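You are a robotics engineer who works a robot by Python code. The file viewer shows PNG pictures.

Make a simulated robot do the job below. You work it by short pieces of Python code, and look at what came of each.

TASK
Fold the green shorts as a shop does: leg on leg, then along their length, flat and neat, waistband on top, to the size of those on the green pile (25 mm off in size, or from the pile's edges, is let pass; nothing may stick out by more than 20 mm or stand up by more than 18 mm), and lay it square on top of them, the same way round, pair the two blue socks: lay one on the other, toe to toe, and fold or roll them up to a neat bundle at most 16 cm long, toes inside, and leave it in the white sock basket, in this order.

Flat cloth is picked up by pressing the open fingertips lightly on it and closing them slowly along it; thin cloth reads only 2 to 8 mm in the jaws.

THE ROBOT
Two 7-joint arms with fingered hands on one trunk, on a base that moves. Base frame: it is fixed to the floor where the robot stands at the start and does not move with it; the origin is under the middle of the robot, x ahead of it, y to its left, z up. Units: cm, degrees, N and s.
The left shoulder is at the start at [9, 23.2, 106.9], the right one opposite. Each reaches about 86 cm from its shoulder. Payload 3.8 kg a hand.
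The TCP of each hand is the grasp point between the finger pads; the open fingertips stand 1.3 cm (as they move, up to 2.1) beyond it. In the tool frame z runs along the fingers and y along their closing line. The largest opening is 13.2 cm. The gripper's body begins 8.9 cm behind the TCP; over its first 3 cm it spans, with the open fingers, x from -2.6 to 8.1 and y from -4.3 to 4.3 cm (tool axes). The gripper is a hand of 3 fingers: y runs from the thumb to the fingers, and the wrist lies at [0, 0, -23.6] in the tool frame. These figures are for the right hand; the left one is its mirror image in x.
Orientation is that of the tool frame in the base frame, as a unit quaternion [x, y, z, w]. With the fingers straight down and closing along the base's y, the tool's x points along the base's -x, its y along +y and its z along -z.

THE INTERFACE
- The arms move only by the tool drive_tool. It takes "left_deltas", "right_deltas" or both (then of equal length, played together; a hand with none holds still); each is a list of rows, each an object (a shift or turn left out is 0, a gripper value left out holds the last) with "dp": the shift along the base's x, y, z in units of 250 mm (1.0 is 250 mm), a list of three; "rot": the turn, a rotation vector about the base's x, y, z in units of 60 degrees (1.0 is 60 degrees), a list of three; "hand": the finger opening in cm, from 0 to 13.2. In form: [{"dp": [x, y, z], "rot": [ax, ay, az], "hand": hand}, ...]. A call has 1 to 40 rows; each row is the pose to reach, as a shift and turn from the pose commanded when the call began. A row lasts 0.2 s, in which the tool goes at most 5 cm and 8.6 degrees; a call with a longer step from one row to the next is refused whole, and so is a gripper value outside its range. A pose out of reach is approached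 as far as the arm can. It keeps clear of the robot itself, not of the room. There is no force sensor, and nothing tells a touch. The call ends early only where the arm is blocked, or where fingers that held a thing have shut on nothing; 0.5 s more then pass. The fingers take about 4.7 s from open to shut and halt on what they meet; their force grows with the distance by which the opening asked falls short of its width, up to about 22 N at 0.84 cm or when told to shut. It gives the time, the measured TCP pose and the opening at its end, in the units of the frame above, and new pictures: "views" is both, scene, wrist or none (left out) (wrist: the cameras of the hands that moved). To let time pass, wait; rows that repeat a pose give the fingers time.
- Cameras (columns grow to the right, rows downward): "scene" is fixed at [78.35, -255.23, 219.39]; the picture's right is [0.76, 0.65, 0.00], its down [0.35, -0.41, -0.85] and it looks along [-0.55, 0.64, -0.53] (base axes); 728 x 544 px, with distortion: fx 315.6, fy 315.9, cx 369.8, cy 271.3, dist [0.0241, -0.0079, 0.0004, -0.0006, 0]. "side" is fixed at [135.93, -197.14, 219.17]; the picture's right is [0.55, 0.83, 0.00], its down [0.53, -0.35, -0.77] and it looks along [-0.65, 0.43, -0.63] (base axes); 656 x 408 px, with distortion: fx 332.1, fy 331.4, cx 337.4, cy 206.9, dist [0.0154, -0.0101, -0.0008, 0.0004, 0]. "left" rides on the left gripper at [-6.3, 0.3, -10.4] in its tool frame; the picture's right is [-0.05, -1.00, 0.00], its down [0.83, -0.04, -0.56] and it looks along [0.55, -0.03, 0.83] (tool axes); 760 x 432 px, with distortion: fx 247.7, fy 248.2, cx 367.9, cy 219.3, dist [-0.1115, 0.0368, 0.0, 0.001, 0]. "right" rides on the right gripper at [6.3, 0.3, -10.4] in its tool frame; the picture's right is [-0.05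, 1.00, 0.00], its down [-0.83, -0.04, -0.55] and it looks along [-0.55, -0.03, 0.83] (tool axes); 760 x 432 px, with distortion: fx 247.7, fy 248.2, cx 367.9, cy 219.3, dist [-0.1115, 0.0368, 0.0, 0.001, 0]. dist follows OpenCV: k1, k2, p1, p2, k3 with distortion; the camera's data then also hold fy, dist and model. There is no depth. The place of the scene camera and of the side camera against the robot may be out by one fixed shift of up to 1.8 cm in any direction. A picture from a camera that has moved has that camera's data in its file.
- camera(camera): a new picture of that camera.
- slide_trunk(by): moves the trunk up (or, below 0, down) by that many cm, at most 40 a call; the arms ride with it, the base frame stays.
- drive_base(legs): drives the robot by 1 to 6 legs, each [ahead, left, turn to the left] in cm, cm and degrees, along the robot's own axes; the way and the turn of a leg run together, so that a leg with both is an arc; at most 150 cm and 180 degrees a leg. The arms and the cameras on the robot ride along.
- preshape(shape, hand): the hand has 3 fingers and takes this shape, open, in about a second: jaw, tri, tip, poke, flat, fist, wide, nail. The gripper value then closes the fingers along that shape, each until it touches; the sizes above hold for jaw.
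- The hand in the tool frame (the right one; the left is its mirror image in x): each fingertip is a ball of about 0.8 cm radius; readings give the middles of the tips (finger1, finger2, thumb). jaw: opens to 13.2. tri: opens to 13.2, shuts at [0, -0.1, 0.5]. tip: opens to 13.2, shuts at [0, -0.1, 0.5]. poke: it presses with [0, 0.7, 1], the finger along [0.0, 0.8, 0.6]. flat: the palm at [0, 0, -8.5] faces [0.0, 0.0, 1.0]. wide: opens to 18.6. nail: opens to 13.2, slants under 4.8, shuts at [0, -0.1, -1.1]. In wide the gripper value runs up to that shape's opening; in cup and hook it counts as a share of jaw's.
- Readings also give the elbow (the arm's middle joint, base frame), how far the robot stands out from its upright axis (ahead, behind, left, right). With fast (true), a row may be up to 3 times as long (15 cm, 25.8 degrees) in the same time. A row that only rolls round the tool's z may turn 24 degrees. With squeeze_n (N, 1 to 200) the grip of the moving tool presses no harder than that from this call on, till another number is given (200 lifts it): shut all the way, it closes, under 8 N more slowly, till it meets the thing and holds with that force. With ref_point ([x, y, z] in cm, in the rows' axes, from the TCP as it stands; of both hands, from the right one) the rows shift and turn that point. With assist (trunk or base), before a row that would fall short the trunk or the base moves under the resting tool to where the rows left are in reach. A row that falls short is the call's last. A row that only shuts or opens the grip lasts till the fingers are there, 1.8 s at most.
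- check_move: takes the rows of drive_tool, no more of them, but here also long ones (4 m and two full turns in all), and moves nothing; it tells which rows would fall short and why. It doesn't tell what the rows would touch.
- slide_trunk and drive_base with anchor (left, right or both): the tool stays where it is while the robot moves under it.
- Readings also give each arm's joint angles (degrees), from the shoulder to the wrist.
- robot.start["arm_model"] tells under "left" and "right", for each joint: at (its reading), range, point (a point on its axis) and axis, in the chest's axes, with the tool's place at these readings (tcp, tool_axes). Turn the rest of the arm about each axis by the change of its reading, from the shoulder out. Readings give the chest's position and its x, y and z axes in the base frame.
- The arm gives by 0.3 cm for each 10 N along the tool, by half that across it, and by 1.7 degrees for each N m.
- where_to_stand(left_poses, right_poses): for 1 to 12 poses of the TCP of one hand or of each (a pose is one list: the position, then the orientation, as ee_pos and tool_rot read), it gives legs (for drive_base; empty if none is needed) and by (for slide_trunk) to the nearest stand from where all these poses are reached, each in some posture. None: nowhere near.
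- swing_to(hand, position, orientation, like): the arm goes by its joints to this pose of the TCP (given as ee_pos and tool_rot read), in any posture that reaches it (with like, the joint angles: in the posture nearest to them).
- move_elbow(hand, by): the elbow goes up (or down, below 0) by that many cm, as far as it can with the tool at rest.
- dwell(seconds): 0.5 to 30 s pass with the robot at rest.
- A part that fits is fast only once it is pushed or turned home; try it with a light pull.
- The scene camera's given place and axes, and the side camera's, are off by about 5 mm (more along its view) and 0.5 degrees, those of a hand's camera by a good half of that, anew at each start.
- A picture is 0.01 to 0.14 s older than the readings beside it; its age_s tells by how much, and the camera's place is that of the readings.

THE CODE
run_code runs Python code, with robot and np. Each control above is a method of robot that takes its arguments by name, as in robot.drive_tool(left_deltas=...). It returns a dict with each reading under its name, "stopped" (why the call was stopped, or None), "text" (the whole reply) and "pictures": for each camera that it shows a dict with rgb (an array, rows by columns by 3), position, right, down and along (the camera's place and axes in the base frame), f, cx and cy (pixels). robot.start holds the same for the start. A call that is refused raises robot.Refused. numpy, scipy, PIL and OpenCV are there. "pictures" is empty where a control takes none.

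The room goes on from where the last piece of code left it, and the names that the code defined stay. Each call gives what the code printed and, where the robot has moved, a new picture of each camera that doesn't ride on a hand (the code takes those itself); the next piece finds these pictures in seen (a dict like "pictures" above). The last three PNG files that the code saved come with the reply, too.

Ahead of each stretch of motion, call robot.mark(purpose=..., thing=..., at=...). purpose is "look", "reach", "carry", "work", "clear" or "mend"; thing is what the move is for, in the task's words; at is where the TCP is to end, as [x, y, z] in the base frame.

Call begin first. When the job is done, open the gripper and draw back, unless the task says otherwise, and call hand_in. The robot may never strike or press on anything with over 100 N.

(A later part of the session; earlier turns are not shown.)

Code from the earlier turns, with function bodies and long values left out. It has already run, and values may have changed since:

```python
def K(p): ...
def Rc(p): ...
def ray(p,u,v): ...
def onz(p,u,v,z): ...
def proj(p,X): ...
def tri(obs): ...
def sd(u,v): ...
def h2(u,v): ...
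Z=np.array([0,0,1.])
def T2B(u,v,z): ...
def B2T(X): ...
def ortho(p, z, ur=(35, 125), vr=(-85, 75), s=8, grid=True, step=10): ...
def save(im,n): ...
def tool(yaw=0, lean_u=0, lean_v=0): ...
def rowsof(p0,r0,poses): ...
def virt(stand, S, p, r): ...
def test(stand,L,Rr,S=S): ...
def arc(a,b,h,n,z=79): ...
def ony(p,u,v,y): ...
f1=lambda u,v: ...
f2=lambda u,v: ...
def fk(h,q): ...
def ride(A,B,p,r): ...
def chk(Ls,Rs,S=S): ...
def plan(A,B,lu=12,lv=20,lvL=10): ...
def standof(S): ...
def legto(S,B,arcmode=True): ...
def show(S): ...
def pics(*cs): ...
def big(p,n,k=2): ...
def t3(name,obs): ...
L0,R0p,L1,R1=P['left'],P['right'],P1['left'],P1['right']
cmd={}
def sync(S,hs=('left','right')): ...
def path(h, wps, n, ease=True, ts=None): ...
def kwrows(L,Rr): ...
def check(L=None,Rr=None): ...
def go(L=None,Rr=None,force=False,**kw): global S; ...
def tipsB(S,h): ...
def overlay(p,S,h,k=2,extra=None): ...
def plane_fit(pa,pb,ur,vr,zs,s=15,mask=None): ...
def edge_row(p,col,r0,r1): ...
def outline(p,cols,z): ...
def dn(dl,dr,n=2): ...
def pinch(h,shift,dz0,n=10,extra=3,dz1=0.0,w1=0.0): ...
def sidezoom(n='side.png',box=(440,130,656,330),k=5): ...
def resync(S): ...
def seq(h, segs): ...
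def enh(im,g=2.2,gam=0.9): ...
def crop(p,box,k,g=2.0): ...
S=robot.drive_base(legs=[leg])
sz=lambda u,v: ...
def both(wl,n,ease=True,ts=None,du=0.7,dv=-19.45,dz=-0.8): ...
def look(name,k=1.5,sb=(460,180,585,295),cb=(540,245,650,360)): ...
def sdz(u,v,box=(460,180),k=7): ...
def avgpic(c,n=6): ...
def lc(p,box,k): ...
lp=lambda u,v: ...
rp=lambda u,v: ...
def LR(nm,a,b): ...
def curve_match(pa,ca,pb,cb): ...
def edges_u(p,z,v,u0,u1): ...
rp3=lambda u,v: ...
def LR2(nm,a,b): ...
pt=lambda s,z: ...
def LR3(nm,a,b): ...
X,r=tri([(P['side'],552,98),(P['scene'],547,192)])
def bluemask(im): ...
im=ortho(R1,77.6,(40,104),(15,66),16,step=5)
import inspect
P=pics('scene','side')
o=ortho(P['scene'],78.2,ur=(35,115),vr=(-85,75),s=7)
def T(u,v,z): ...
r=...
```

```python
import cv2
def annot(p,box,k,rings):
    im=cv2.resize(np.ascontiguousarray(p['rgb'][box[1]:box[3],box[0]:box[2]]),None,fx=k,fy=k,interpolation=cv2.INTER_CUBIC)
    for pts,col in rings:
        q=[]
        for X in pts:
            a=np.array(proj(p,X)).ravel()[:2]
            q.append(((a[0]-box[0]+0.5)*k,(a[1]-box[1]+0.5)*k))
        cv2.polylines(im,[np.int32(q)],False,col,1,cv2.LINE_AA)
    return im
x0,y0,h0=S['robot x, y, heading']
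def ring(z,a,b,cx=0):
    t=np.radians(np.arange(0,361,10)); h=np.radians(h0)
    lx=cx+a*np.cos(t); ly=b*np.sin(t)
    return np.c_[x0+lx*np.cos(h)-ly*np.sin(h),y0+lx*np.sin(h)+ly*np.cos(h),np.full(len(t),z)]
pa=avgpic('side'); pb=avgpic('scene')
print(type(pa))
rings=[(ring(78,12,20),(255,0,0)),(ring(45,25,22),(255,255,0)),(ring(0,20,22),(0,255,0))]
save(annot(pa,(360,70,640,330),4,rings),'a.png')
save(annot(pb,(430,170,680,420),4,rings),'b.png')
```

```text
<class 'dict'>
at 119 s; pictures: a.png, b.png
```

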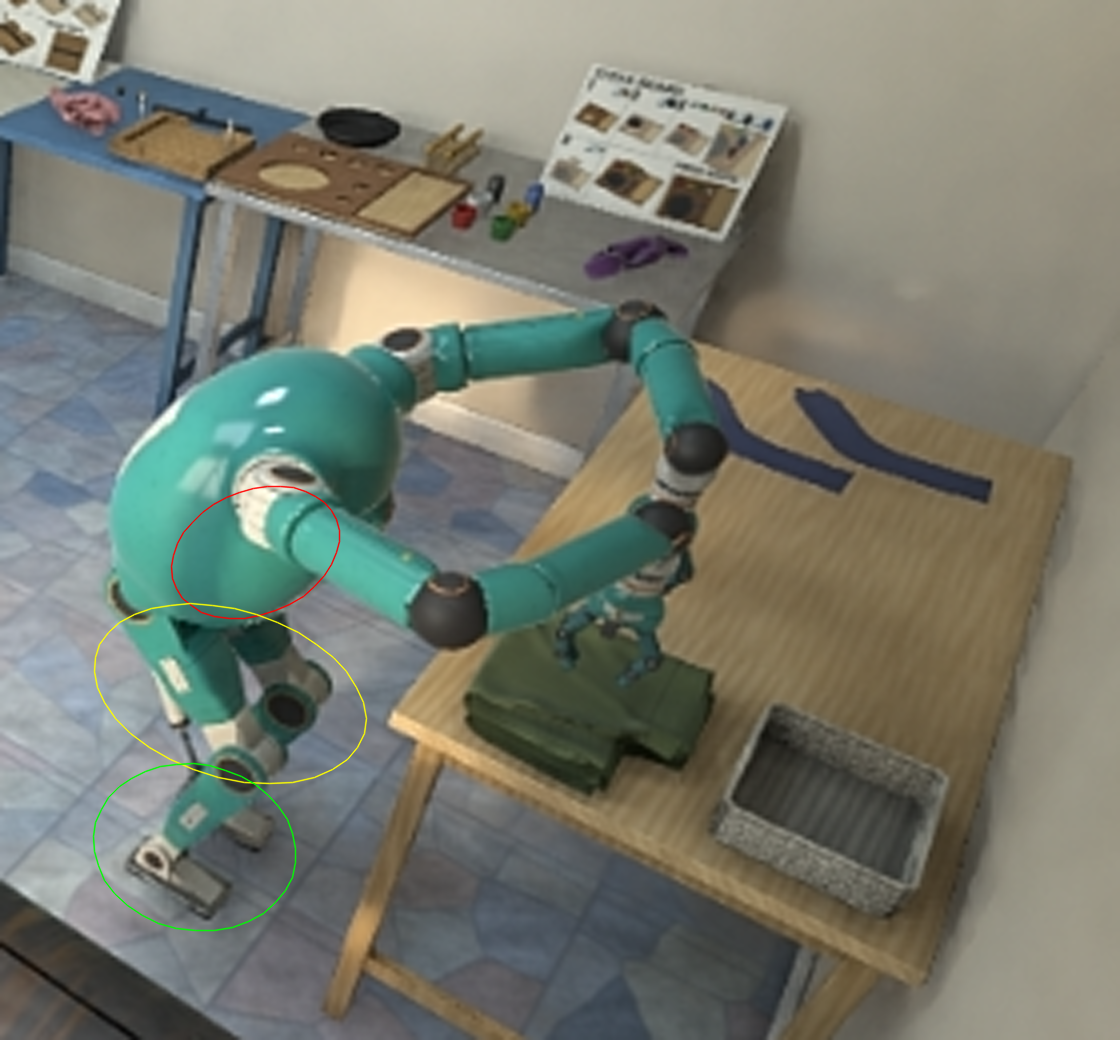

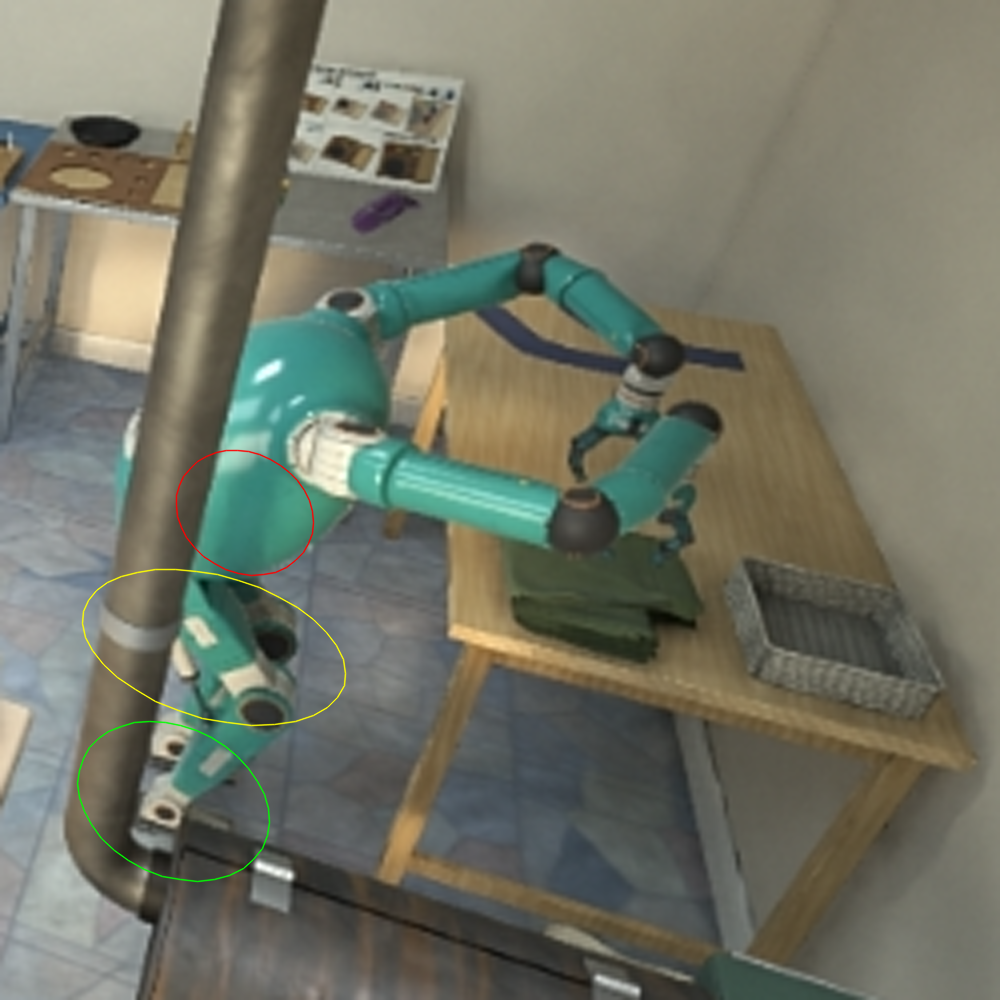

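```python
def sd(x,y): return (pa,x/4+360-0.5,y/4+70-0.5)
def sc(x,y): return (pb,x/4+430-0.5,y/4+170-0.5)
for n,o in dict(top_right=[sd(787,105),sc(463,80)],bot_right=[sd(724,240),sc(437,191)],tabcorner=[sd(1072,457),sc(775,326)],tab_near=[sd(390,718),sc(450,630)]).items():
    try:
        r=tri(o); print(n,r, B2T(r[0] if isinstance(r,tuple) else r))
    except Exception as e: print(n,e)
```

```text
top_right (array([  5.85773042, 111.60080609, 114.00452979]), [0.9, 0.9]) [ 36.94491161 105.47097436 114.00452979]
bot_right (array([10.39383271, 98.13319159, 88.5857379 ]), [0.95, 0.95]) [37.51877556 91.27155378 88.5857379 ]
tabcorner (array([87.74687316, 81.82999284, 82.48331703]), [0.76, 0.76]) [107.186868    53.91323406  82.48331703]
tab_near (array([ 62.78867461, -65.75733111,  79.32254174]), [0.51, 0.51]) [ 41.80900846 -80.73692505  79.32254174]
at 119 s; pictures: none, as the robot has not moved
```

```python
A0=standof(S);B0=(21.5,28.0,31)
pl,_=ride(A0,B0,cmd['left'][0],cmd['left'][1])
leg=legto(S,B0);print(leg,B2T(pl))
robot.mark(purpose='reach',thing='blue sock',at=[float(x) for x in T(67,55.5,79.5)])
S=robot.drive_base(legs=[leg]);show(S);resync(S);print(standof(S),S['stopped'])
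PL=avgpic('left');PR=avgpic('right')
big(PL,'left.png',2);big(PR,'right.png',2)
```

```text
[38.95900058849497, 78.29945524119687, 27.299999999999997] [63.06053941 61.31211887 94.        ]
t 126.4 stopped None stand (np.float64(23.25), np.float64(27.89), np.float64(28.9)) chest [17.5, 36.6, 105.04]
left [65.21 59.78 93.98] w 4.94 tipsT [[61.79, 59.27, 93.41], [62.91, 57.21, 93.52], [68.21, 61.42, 93.54]] 
    tips [[-1.19, 3.25, 0.58], [1.16, 3.25, 0.47], [-0.01, -3.42, 0.43]] q [136.3, 53.4, -89.5, 91.9, -68.3, 87.0, 65.2] elbow [ 39.7  75.3 118.1]
right [76.53 40.8  93.3 ] w 5.02 tipsT [[74.32, 38.17, 92.76], [73.05, 40.28, 92.74], [79.51, 42.49, 92.85]] 
    tips [[1.23, 3.2, 0.55], [-1.23, 3.29, 0.56], [-0.04, -3.43, 0.45]] q [120.8, 62.6, -70.9, 96.3, 102.0, -97.6, -117.5] elbow [ 74.3  11.3 112.5]
(np.float64(23.25), np.float64(27.89), np.float64(28.9)) None
at 126 s; pictures: scene, side, left.png, right.png
```

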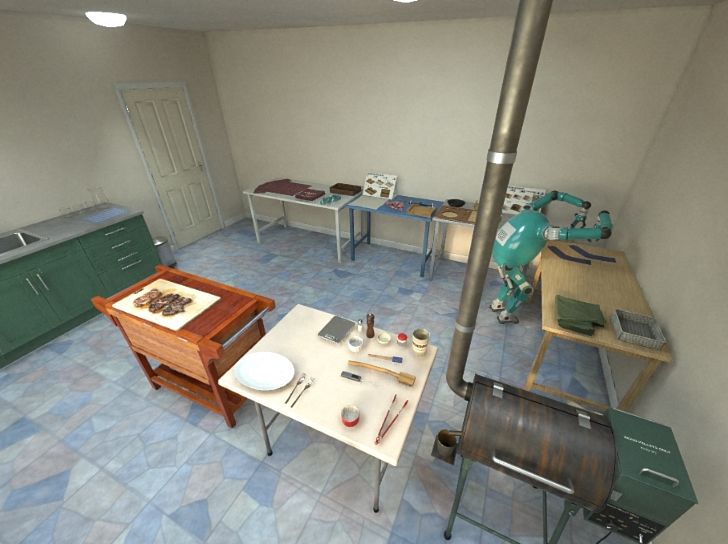

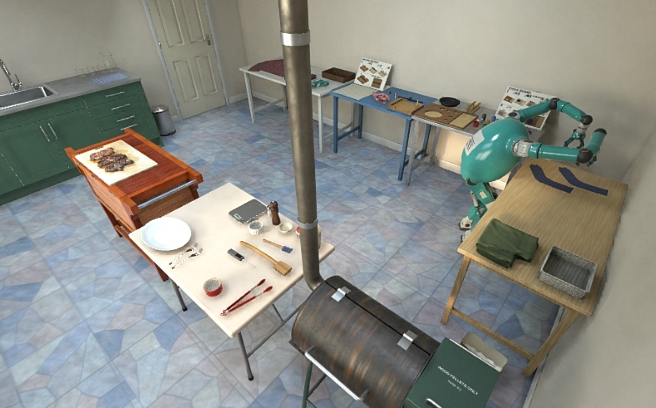

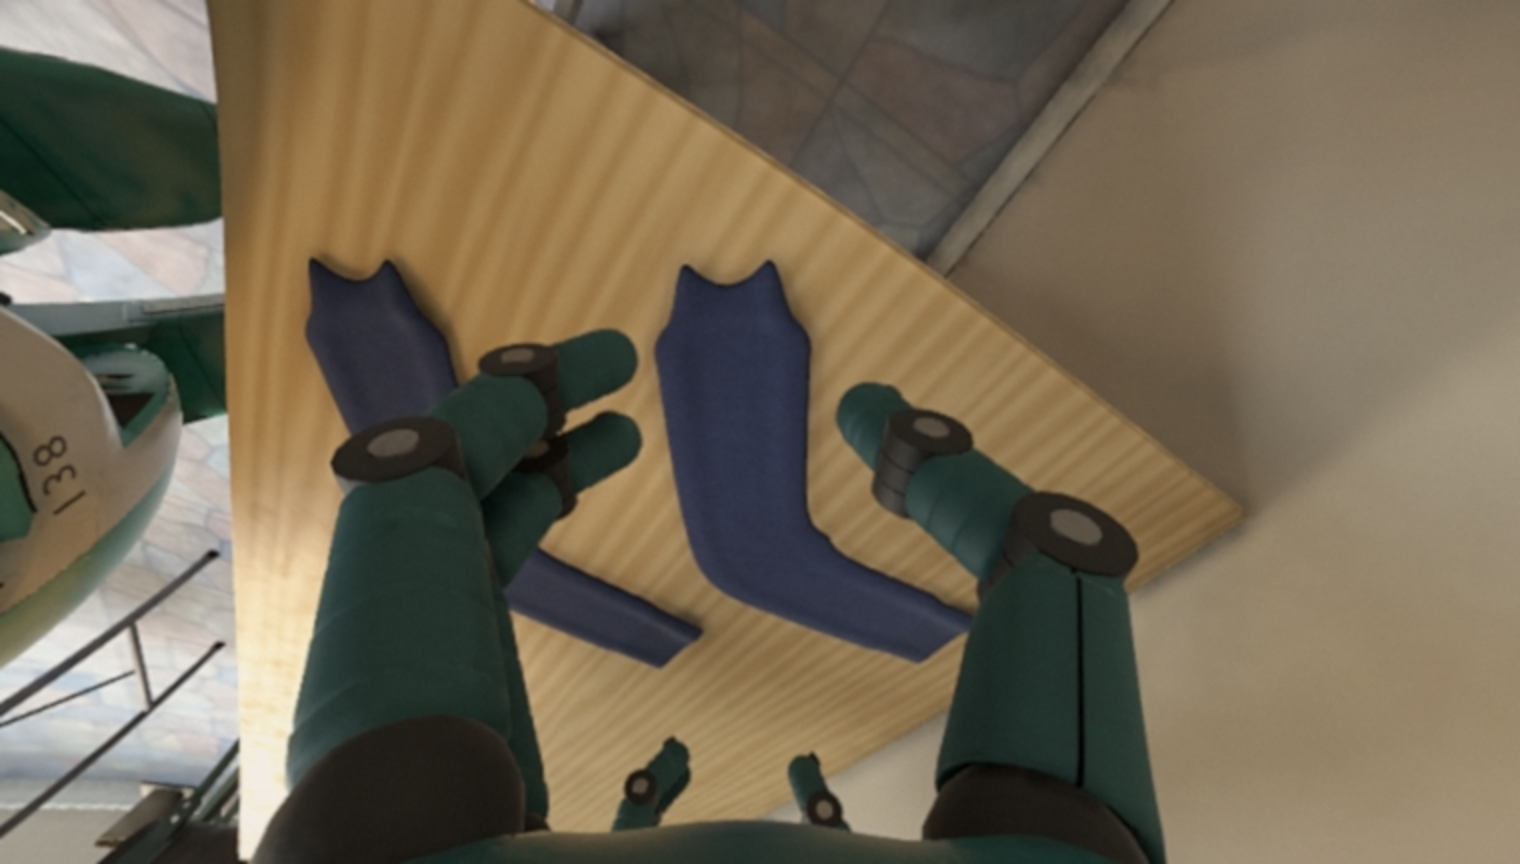

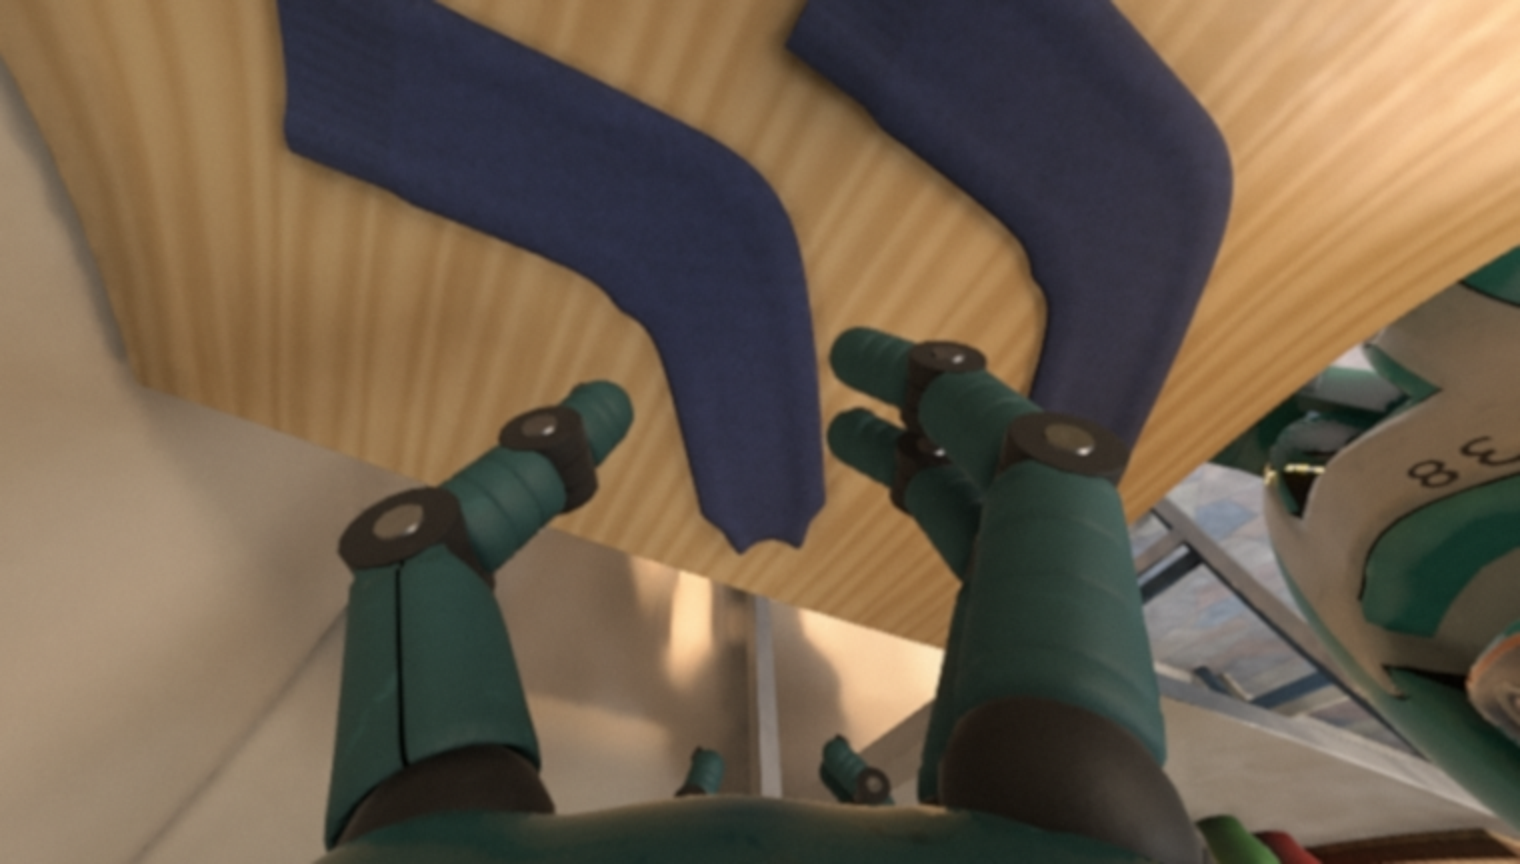

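```python
PL0,PR0=PL,PR
oL=ortho(PL,78.35+0.4,ur=(38,106),vr=(15,68),s=16,step=5);save(oL,'oL.png')
oR=ortho(PR,77.6+0.4,ur=(38,106),vr=(15,68),s=16,step=5);save(oR,'oR.png')
```

```text
at 126 s; pictures: oL.png, oR.png
```

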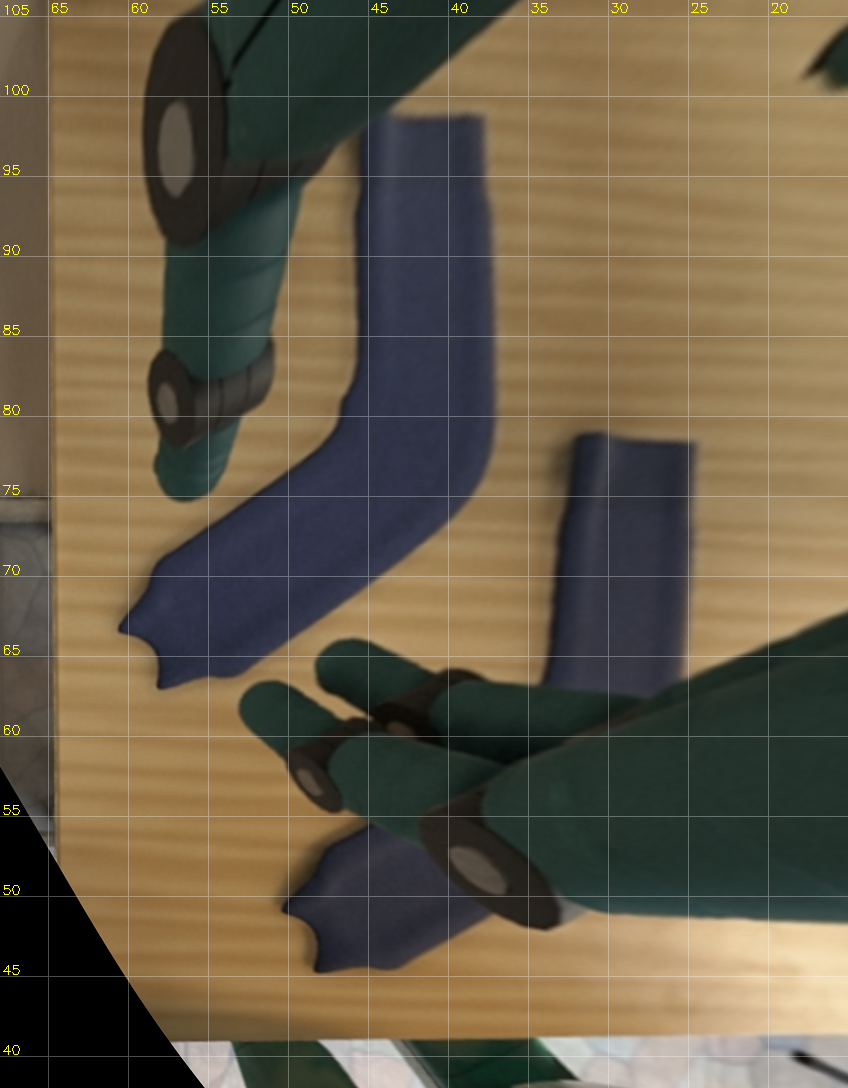

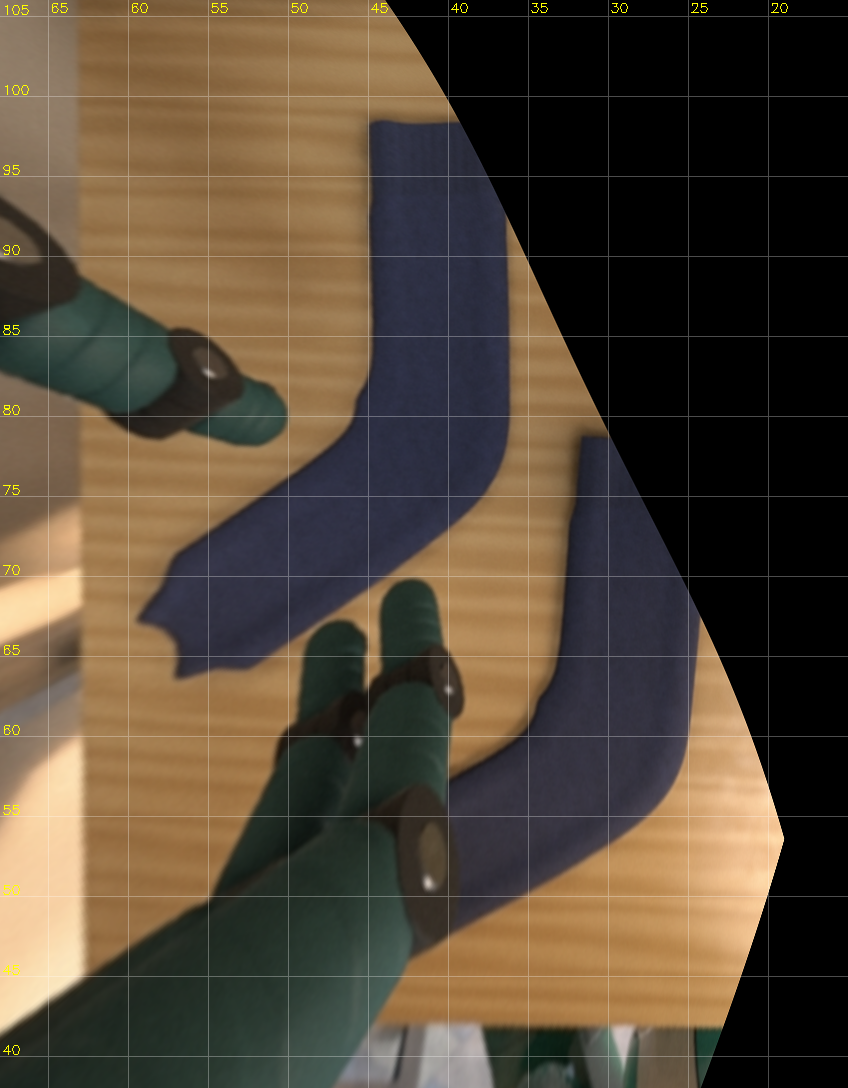

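```python
fdB=np.array([-0.58,0.815])
pL=np.array([64.8,59.35])-4.3*fdB; pR=np.array([94.5,41.0])
L=path('left',[(T(pL[0]-0.1,pL[1]+0.2,83.5),tool(36.5),4.5),(T(pL[0],pL[1],79.8),tool(35.5),4.5)],18,True,[0.8,1.0])
Rr=path('right',[(T(pR[0]-1.0,pR[1],83.5),tool(90.5),4.5),(T(pR[0],pR[1],79.15),tool(90),4.5)],18,True,[0.8,1.0])
L+=[(L[-1][0],L[-1][1],None)];Rr+=[(Rr[-1][0],Rr[-1][1],None)]
print(check(L,Rr))
robot.mark(purpose='reach',thing='blue sock',at=[float(x) for x in L[-1][0]])
go(L,Rr)
PL=avgpic('left');PR=avgpic('right')
big(PL,'left.png',2);big(PR,'right.png',2)
```

```text
every row is in reach
t 130.4 stopped None stand (np.float64(23.25), np.float64(27.87), np.float64(28.9)) chest [17.49, 36.51, 105.07]
left [67.26 55.76 79.85] w 4.48 tipsT [[66.51, 59.0, 79.43], [64.49, 57.6, 79.39], [69.04, 53.21, 79.4]] 
    tips [[-1.26, 3.07, 0.43], [1.19, 3.1, 0.47], [0.03, -3.11, 0.44]] q [120.4, 43.1, -88.0, 90.9, -83.3, 78.7, -10.7] elbow [ 44.2  73.9 109.1]
right [94.47 40.93 79.18] w 4.64 tipsT [[91.34, 39.69, 78.65], [91.43, 42.11, 78.73], [97.65, 40.99, 78.8]] 
    tips [[1.24, 3.14, 0.52], [-1.18, 3.05, 0.44], [-0.06, -3.17, 0.39]] q [110.0, 46.3, -75.9, 46.1, 91.7, -86.1, -126.7] elbow [ 74.2  18.9 104.6]
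left meas-cmd [-0.03 -0.08  0.05] rot [ 0.21  0.15 -0.  ]
right meas-cmd [-0.03 -0.07  0.03] rot [ 0.14 -0.18 -0.04]
at 130 s; pictures: scene, side, left.png, right.png
```

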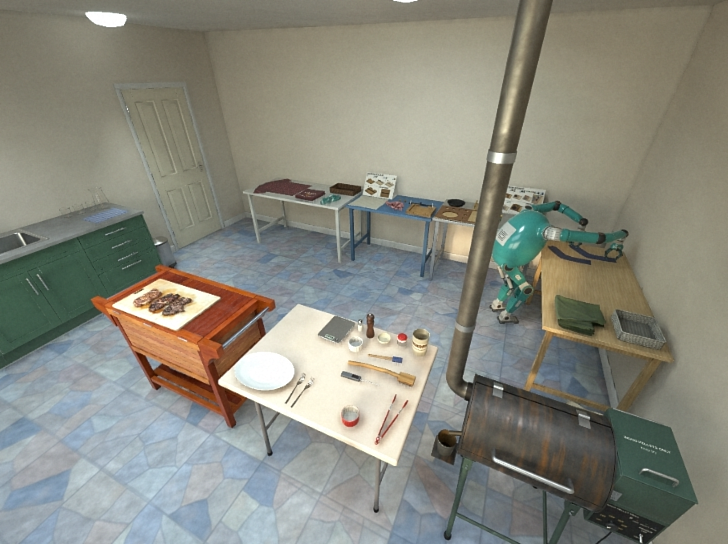

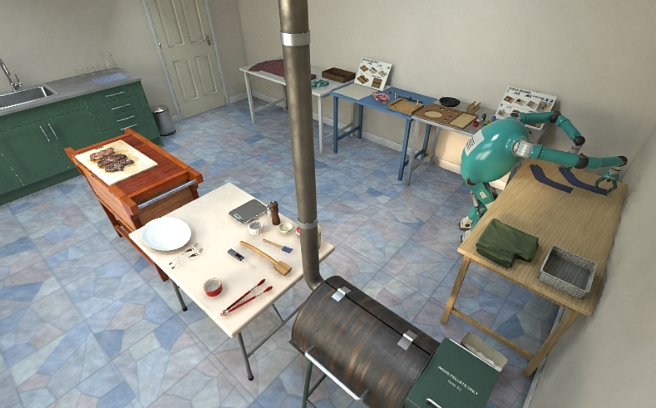

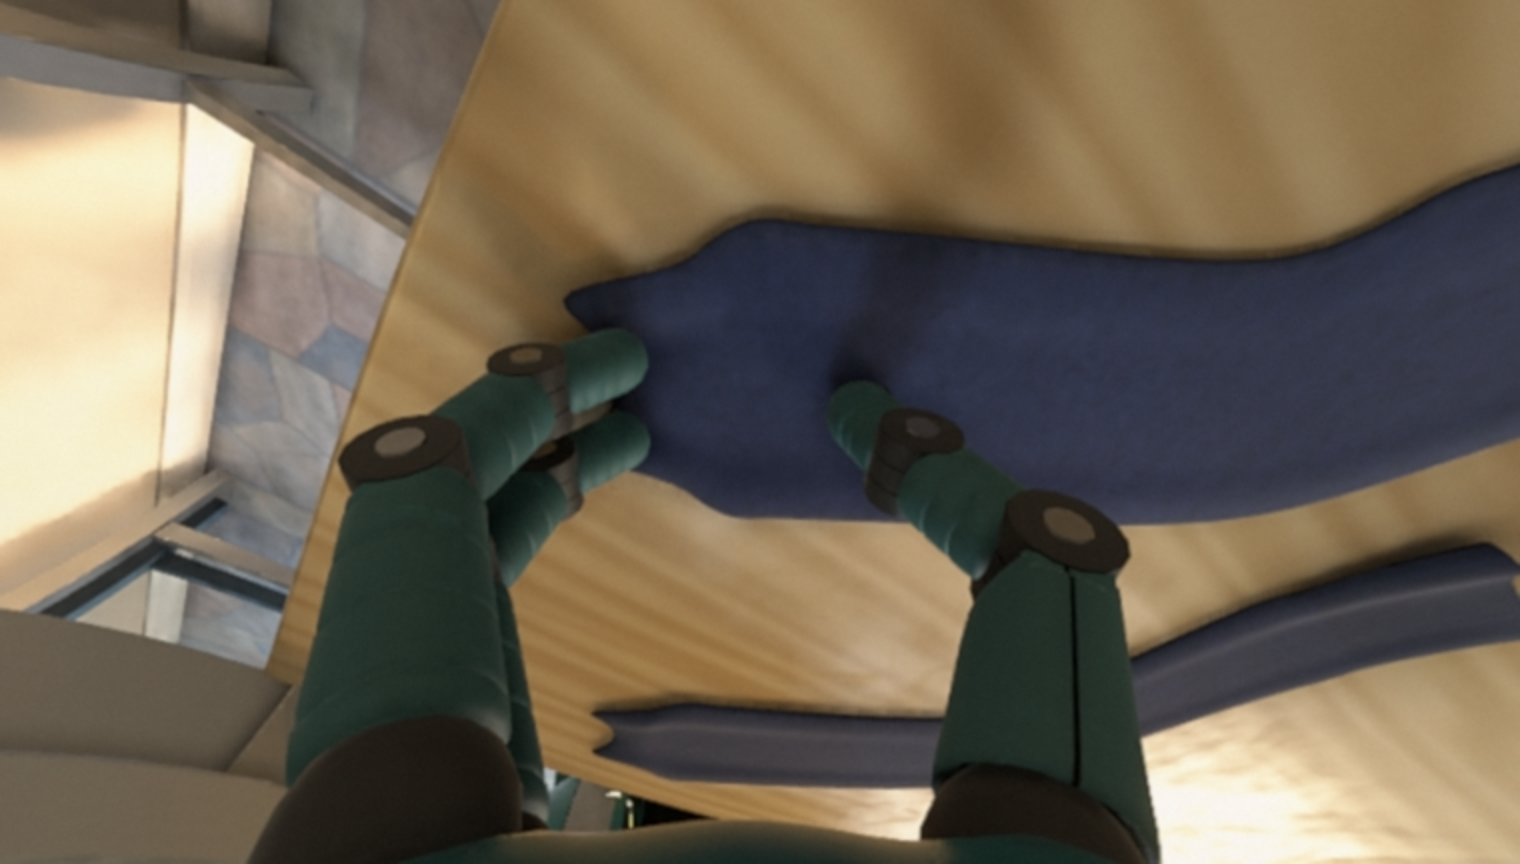

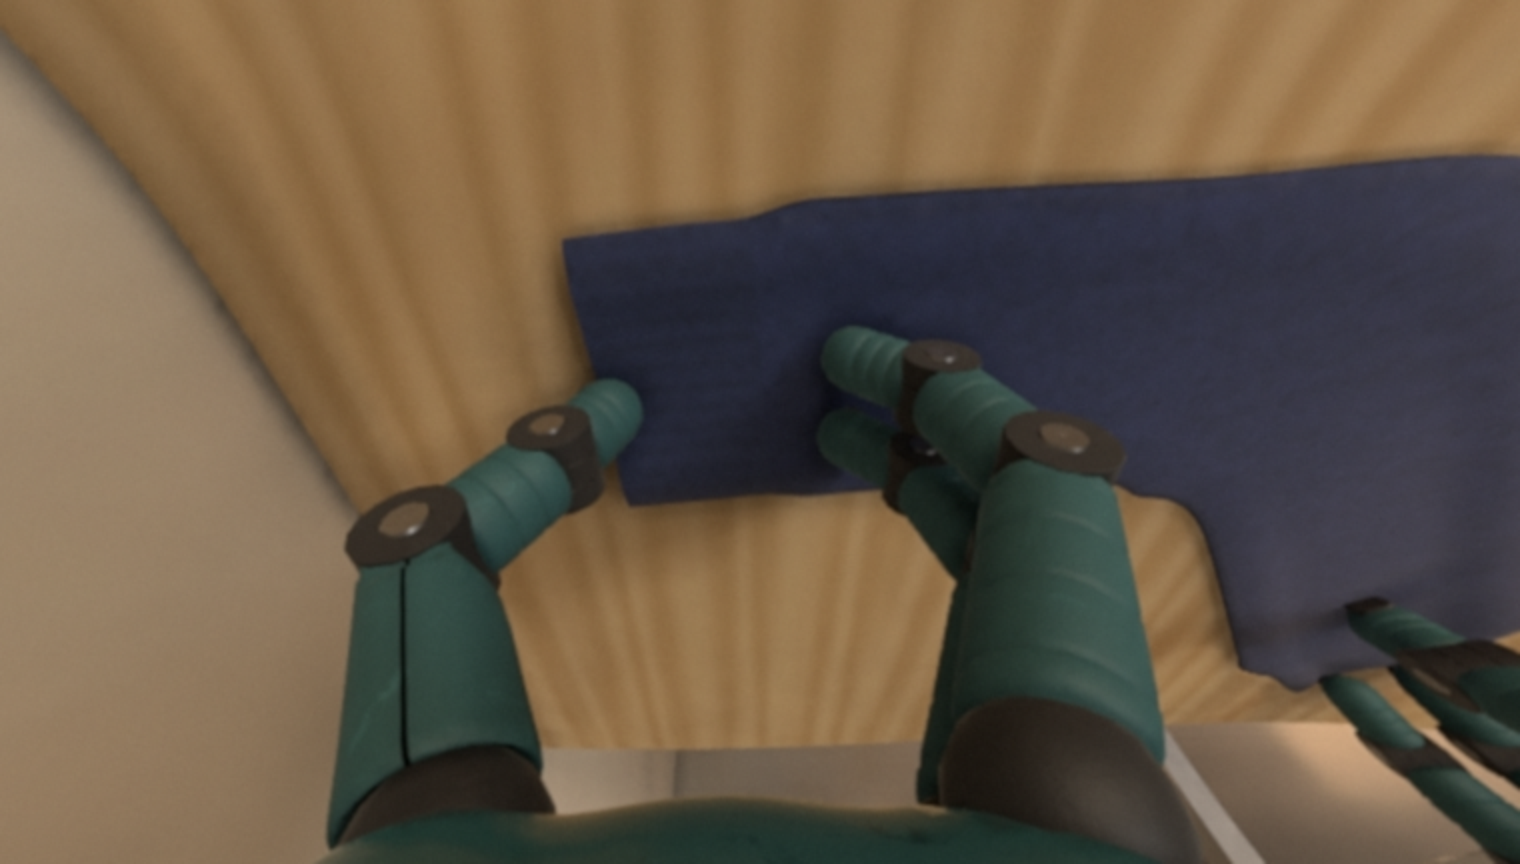

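```python
L=[(cmd['left'][0]-Z*d,cmd['left'][1],None) for d in (0.25,0.45)]
Rr=[(cmd['right'][0]-Z*d,cmd['right'][1],None) for d in (0.25,0.45)]
go(L,Rr)
print(B2T(cmd['left'][0]),B2T(cmd['right'][0]))
```

```text
t 131.3 stopped None stand (np.float64(23.25), np.float64(27.87), np.float64(28.9)) chest [17.42, 36.47, 105.09]
left [67.29 55.74 79.77] w 4.52 tipsT [[66.53, 58.98, 79.35], [64.52, 57.58, 79.3], [69.07, 53.2, 79.32]] 
    tips [[-1.26, 3.07, 0.43], [1.19, 3.1, 0.47], [0.03, -3.11, 0.44]] q [120.3, 43.0, -88.1, 90.9, -83.6, 78.6, -10.6] elbow [ 44.2  73.8 109. ]
right [94.41 40.9  79.04] w 4.64 tipsT [[91.27, 39.66, 78.51], [91.37, 42.07, 78.54], [97.58, 40.95, 78.66]] 
    tips [[1.24, 3.14, 0.52], [-1.17, 3.05, 0.49], [-0.06, -3.17, 0.39]] q [109.8, 46.1, -75.8, 45.8, 91.6, -86.0, -126.9] elbow [ 74.2  18.9 104.5]
left meas-cmd [-0.   -0.1   0.42] rot [ 0.24 -0.07 -0.  ]
right meas-cmd [-0.09 -0.1   0.34] rot [ 0.14 -0.18 -0.04]
[67.294  55.8455 79.35  ] [94.5 41.  78.7]
at 131 s; pictures: scene, side
```

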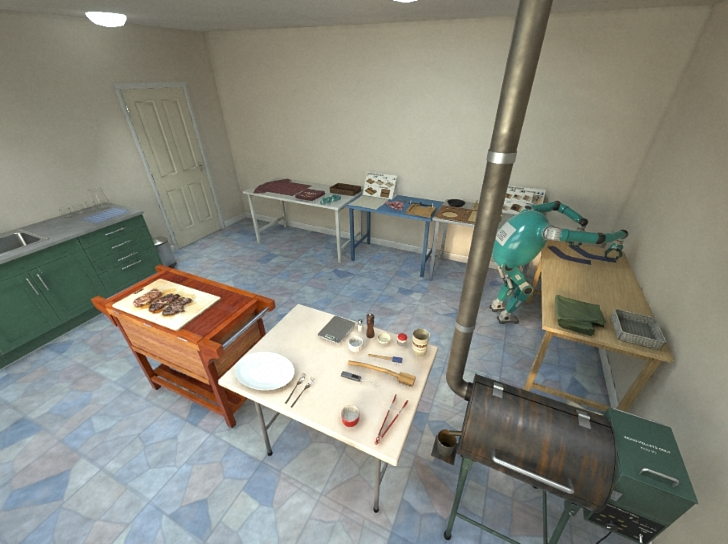

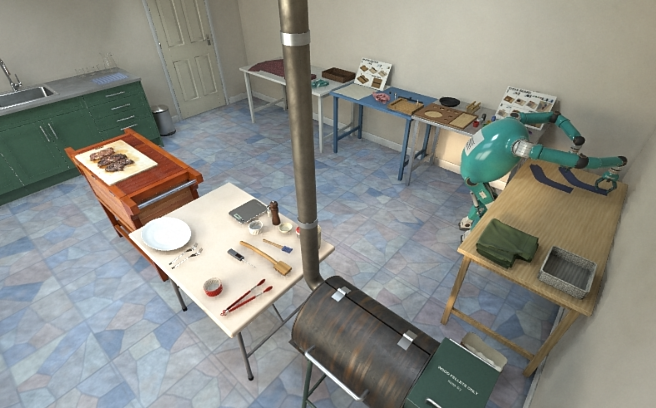

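```python
L=pinch('left',T(-fdB[0]*1.8,-fdB[1]*1.8,0),0.0,n=11,extra=3,dz1=-0.03)
Rr=pinch('right',T(-1.8,0,0),-0.04,n=11,extra=3,dz1=-0.06)
go(L,Rr)
PL=avgpic('left');PR=avgpic('right')
big(PL,'left.png',2);big(PR,'right.png',2)
```

```text
t 134.3 stopped None stand (np.float64(23.25), np.float64(27.87), np.float64(28.9)) chest [17.45, 36.5, 105.08]
left [68.25 54.36 79.56] w 0.72 tipsT [[68.76, 55.72, 79.27], [66.83, 54.29, 79.33], [68.56, 53.97, 79.53]] 
    tips [[-1.21, 0.81, 0.3], [1.2, 0.77, 0.23], [-0.03, -0.5, 0.03]] q [120.5, 40.0, -87.9, 88.3, -83.5, 78.9, -10.3] elbow [ 45.3  72.5 108.7]
right [92.72 40.93 78.84] w 0.87 tipsT [[92.06, 39.68, 78.49], [91.91, 42.15, 78.62], [93.38, 40.98, 78.71]] 
    tips [[1.25, 0.67, 0.34], [-1.22, 0.82, 0.22], [-0.05, -0.65, 0.13]] q [108.8, 49.2, -75.4, 54.4, 91.2, -85.5, -121.5] elbow [ 74.5  17.1 104.5]
left meas-cmd [-0.09 -0.02  0.24] rot [ 0.23  0.04 -0.  ]
right meas-cmd [ 0.02 -0.07  0.24] rot [ 0.37 -0.3  -0.04]
at 134 s; pictures: scene, side, left.png, right.png
```

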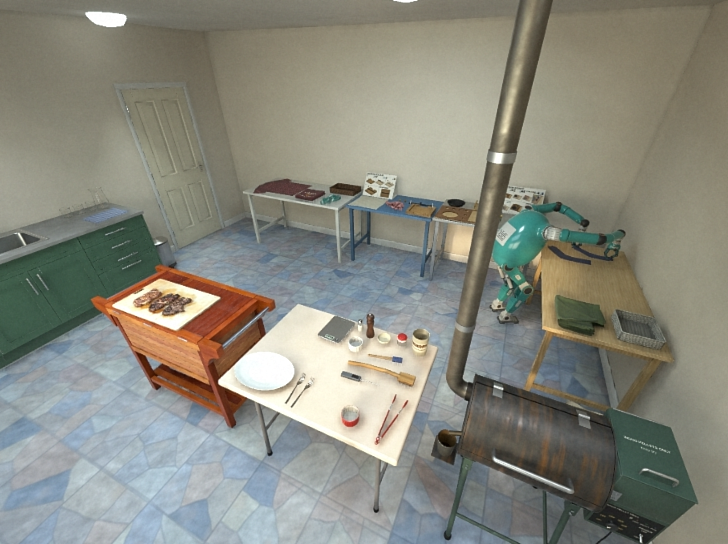

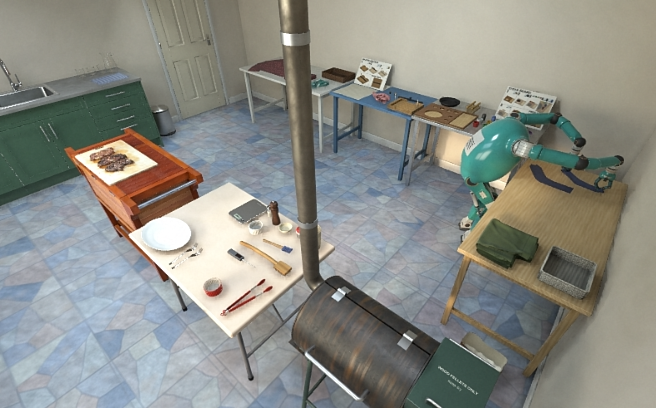

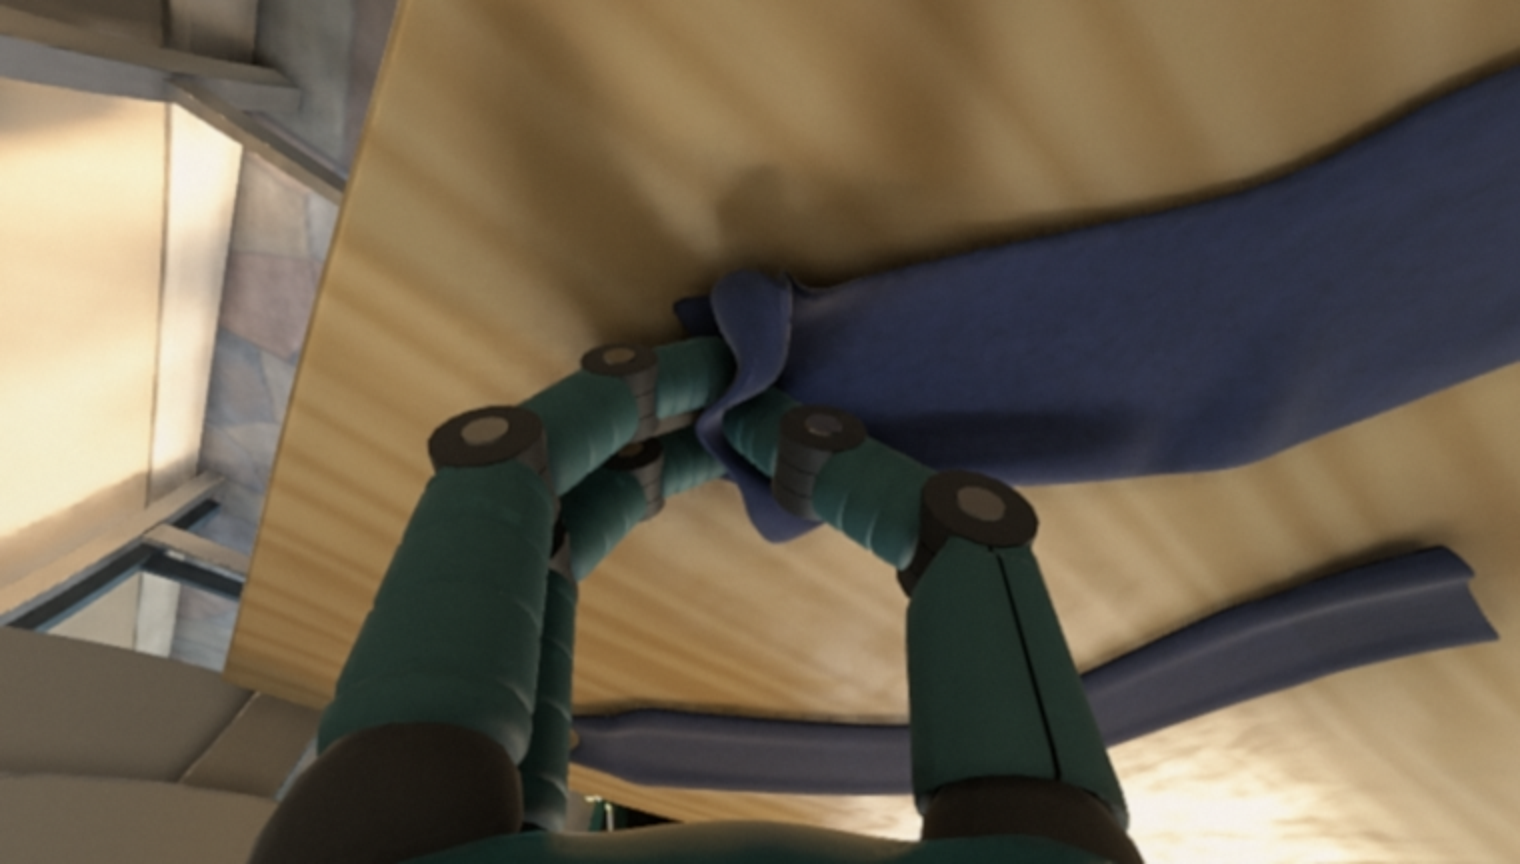

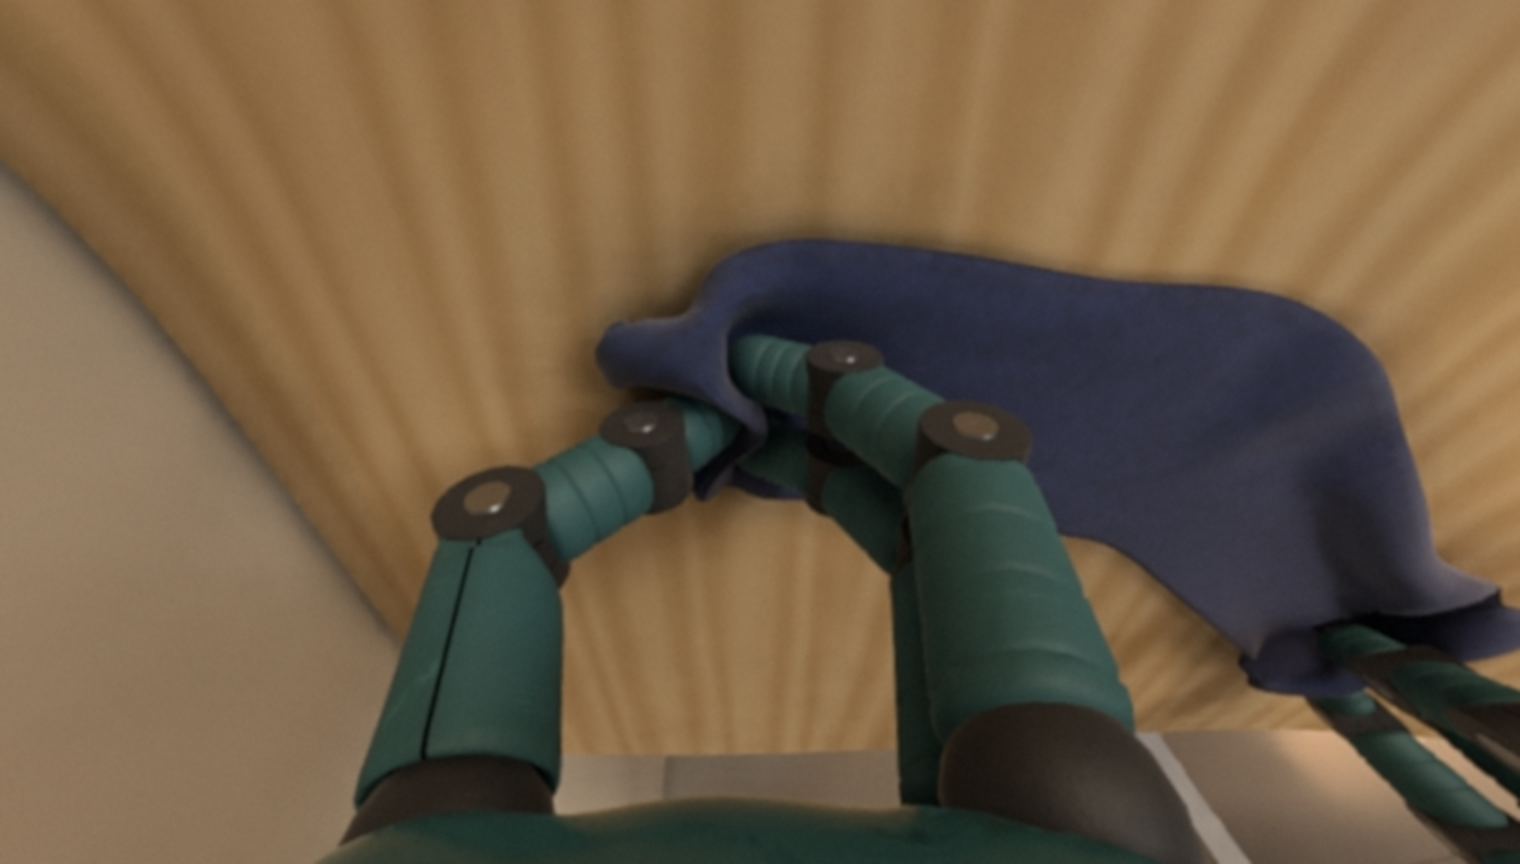

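```python
oL=ortho(PL,78.35+0.3,ur=(38,106),vr=(15,68),s=14,step=5)
oR=ortho(PR,77.6+0.3,ur=(38,106),vr=(15,68),s=14,step=5)
save(np.hstack([oL,oR]),'oLR.png')
pa=avgpic('side')
save(ortho(pa,78.2,ur=(38,106),vr=(15,68),s=12,step=5),'oS.png')
```

```text
at 134 s; pictures: oLR.png, oS.png
```

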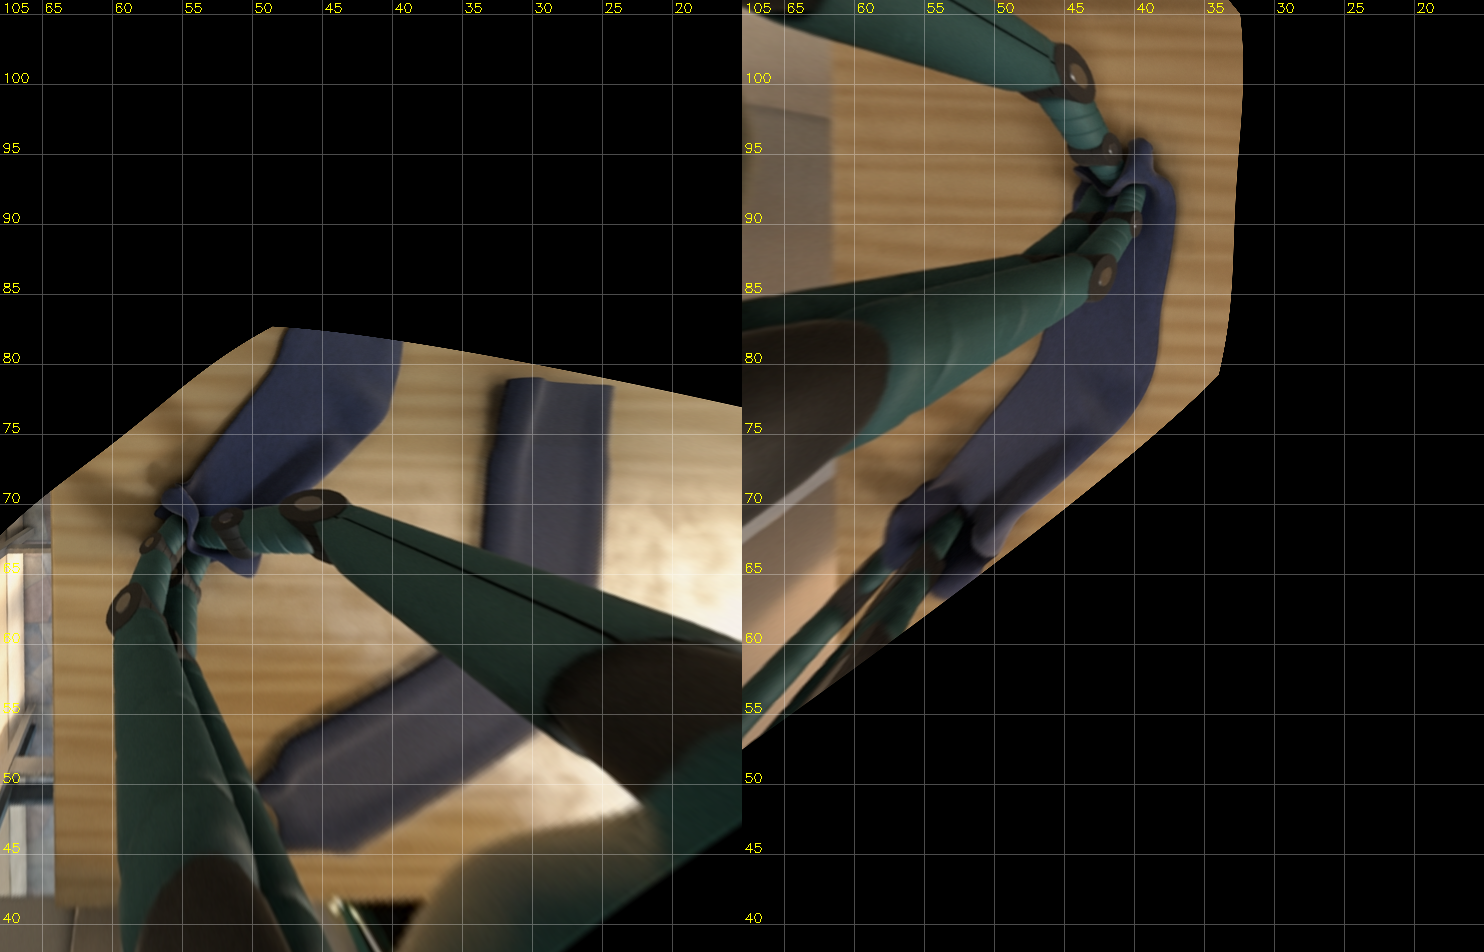

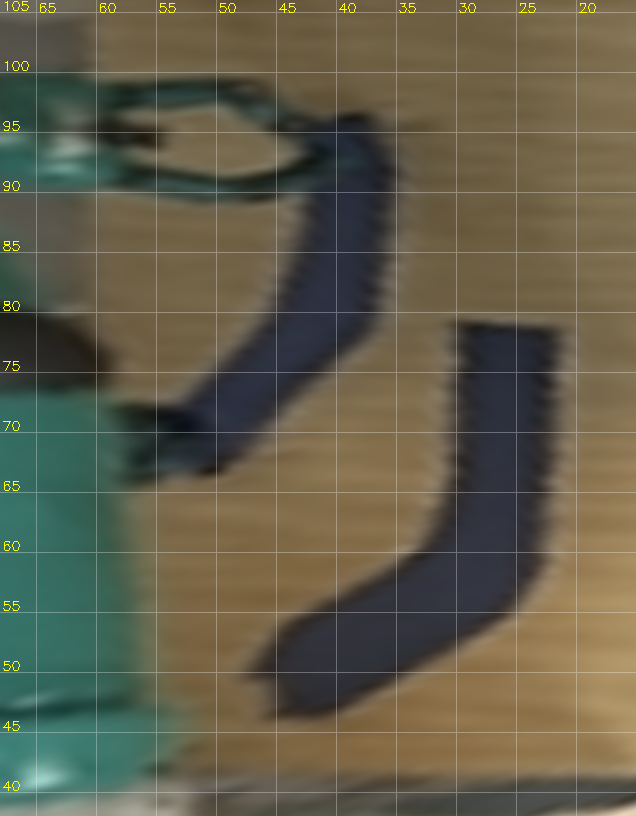

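```python
B1=(9.0,22.0,23.5);A1=standof(S)
tl,_=ride(B1,A1,T(47.5,35.0,94.6),tool(30));tr,_=ride(B1,A1,T(65.9,22.0,93.9),tool(85))
print(B2T(tl),B2T(tr))
L=path('left',[(T(68.2,53.2,83.0),tool(35.5),None),(T(66.3,48.5,91.5),tool(35.5),None),(tl,tool(35.5),None)],14,True)
Rr=path('right',[(T(91.6,40.4,82.3),tool(90),None),(T(86.8,37.2,90.8),tool(90),None),(tr,tool(90),None)],14,True)
for a,b in zip(L,Rr): print(B2T(a[0]).round(1),B2T(b[0]).round(1),round(np.linalg.norm(a[0]-b[0]),1))
```

```text
[60.35572756 44.4354756  94.6       ] [79.89747579 33.22476303 93.9       ]
[68.3 54.2 80. ] [92.5 40.9 79.3] 27.6
[68.3 53.9 81. ] [92.2 40.8 80.4] 27.3
[68.3 53.4 82.3] [91.8 40.5 81.8] 26.9
[68.1 52.9 83.9] [91.2 40.2 83.3] 26.4
[67.8 52.1 85.7] [90.4 39.6 85.2] 25.8
[67.5 51.1 87.6] [89.5 39.  87.2] 25.1
[67.  50.1 89.5] [88.4 38.2 89. ] 24.4
[66.5 49.  91. ] [87.2 37.4 90.5] 23.6
[65.9 47.9 92.1] [85.8 36.6 91.5] 22.9
[64.7 46.9 93. ] [84.4 35.7 92.4] 22.6
[63.4 46.1 93.7] [82.9 34.9 93.1] 22.5
[62.1 45.4 94.2] [81.6 34.2 93.5] 22.5
[61.1 44.8 94.4] [80.6 33.6 93.8] 22.5
[60.4 44.4 94.6] [79.9 33.2 93.9] 22.5
at 134 s; pictures: none, as the robot has not moved
```

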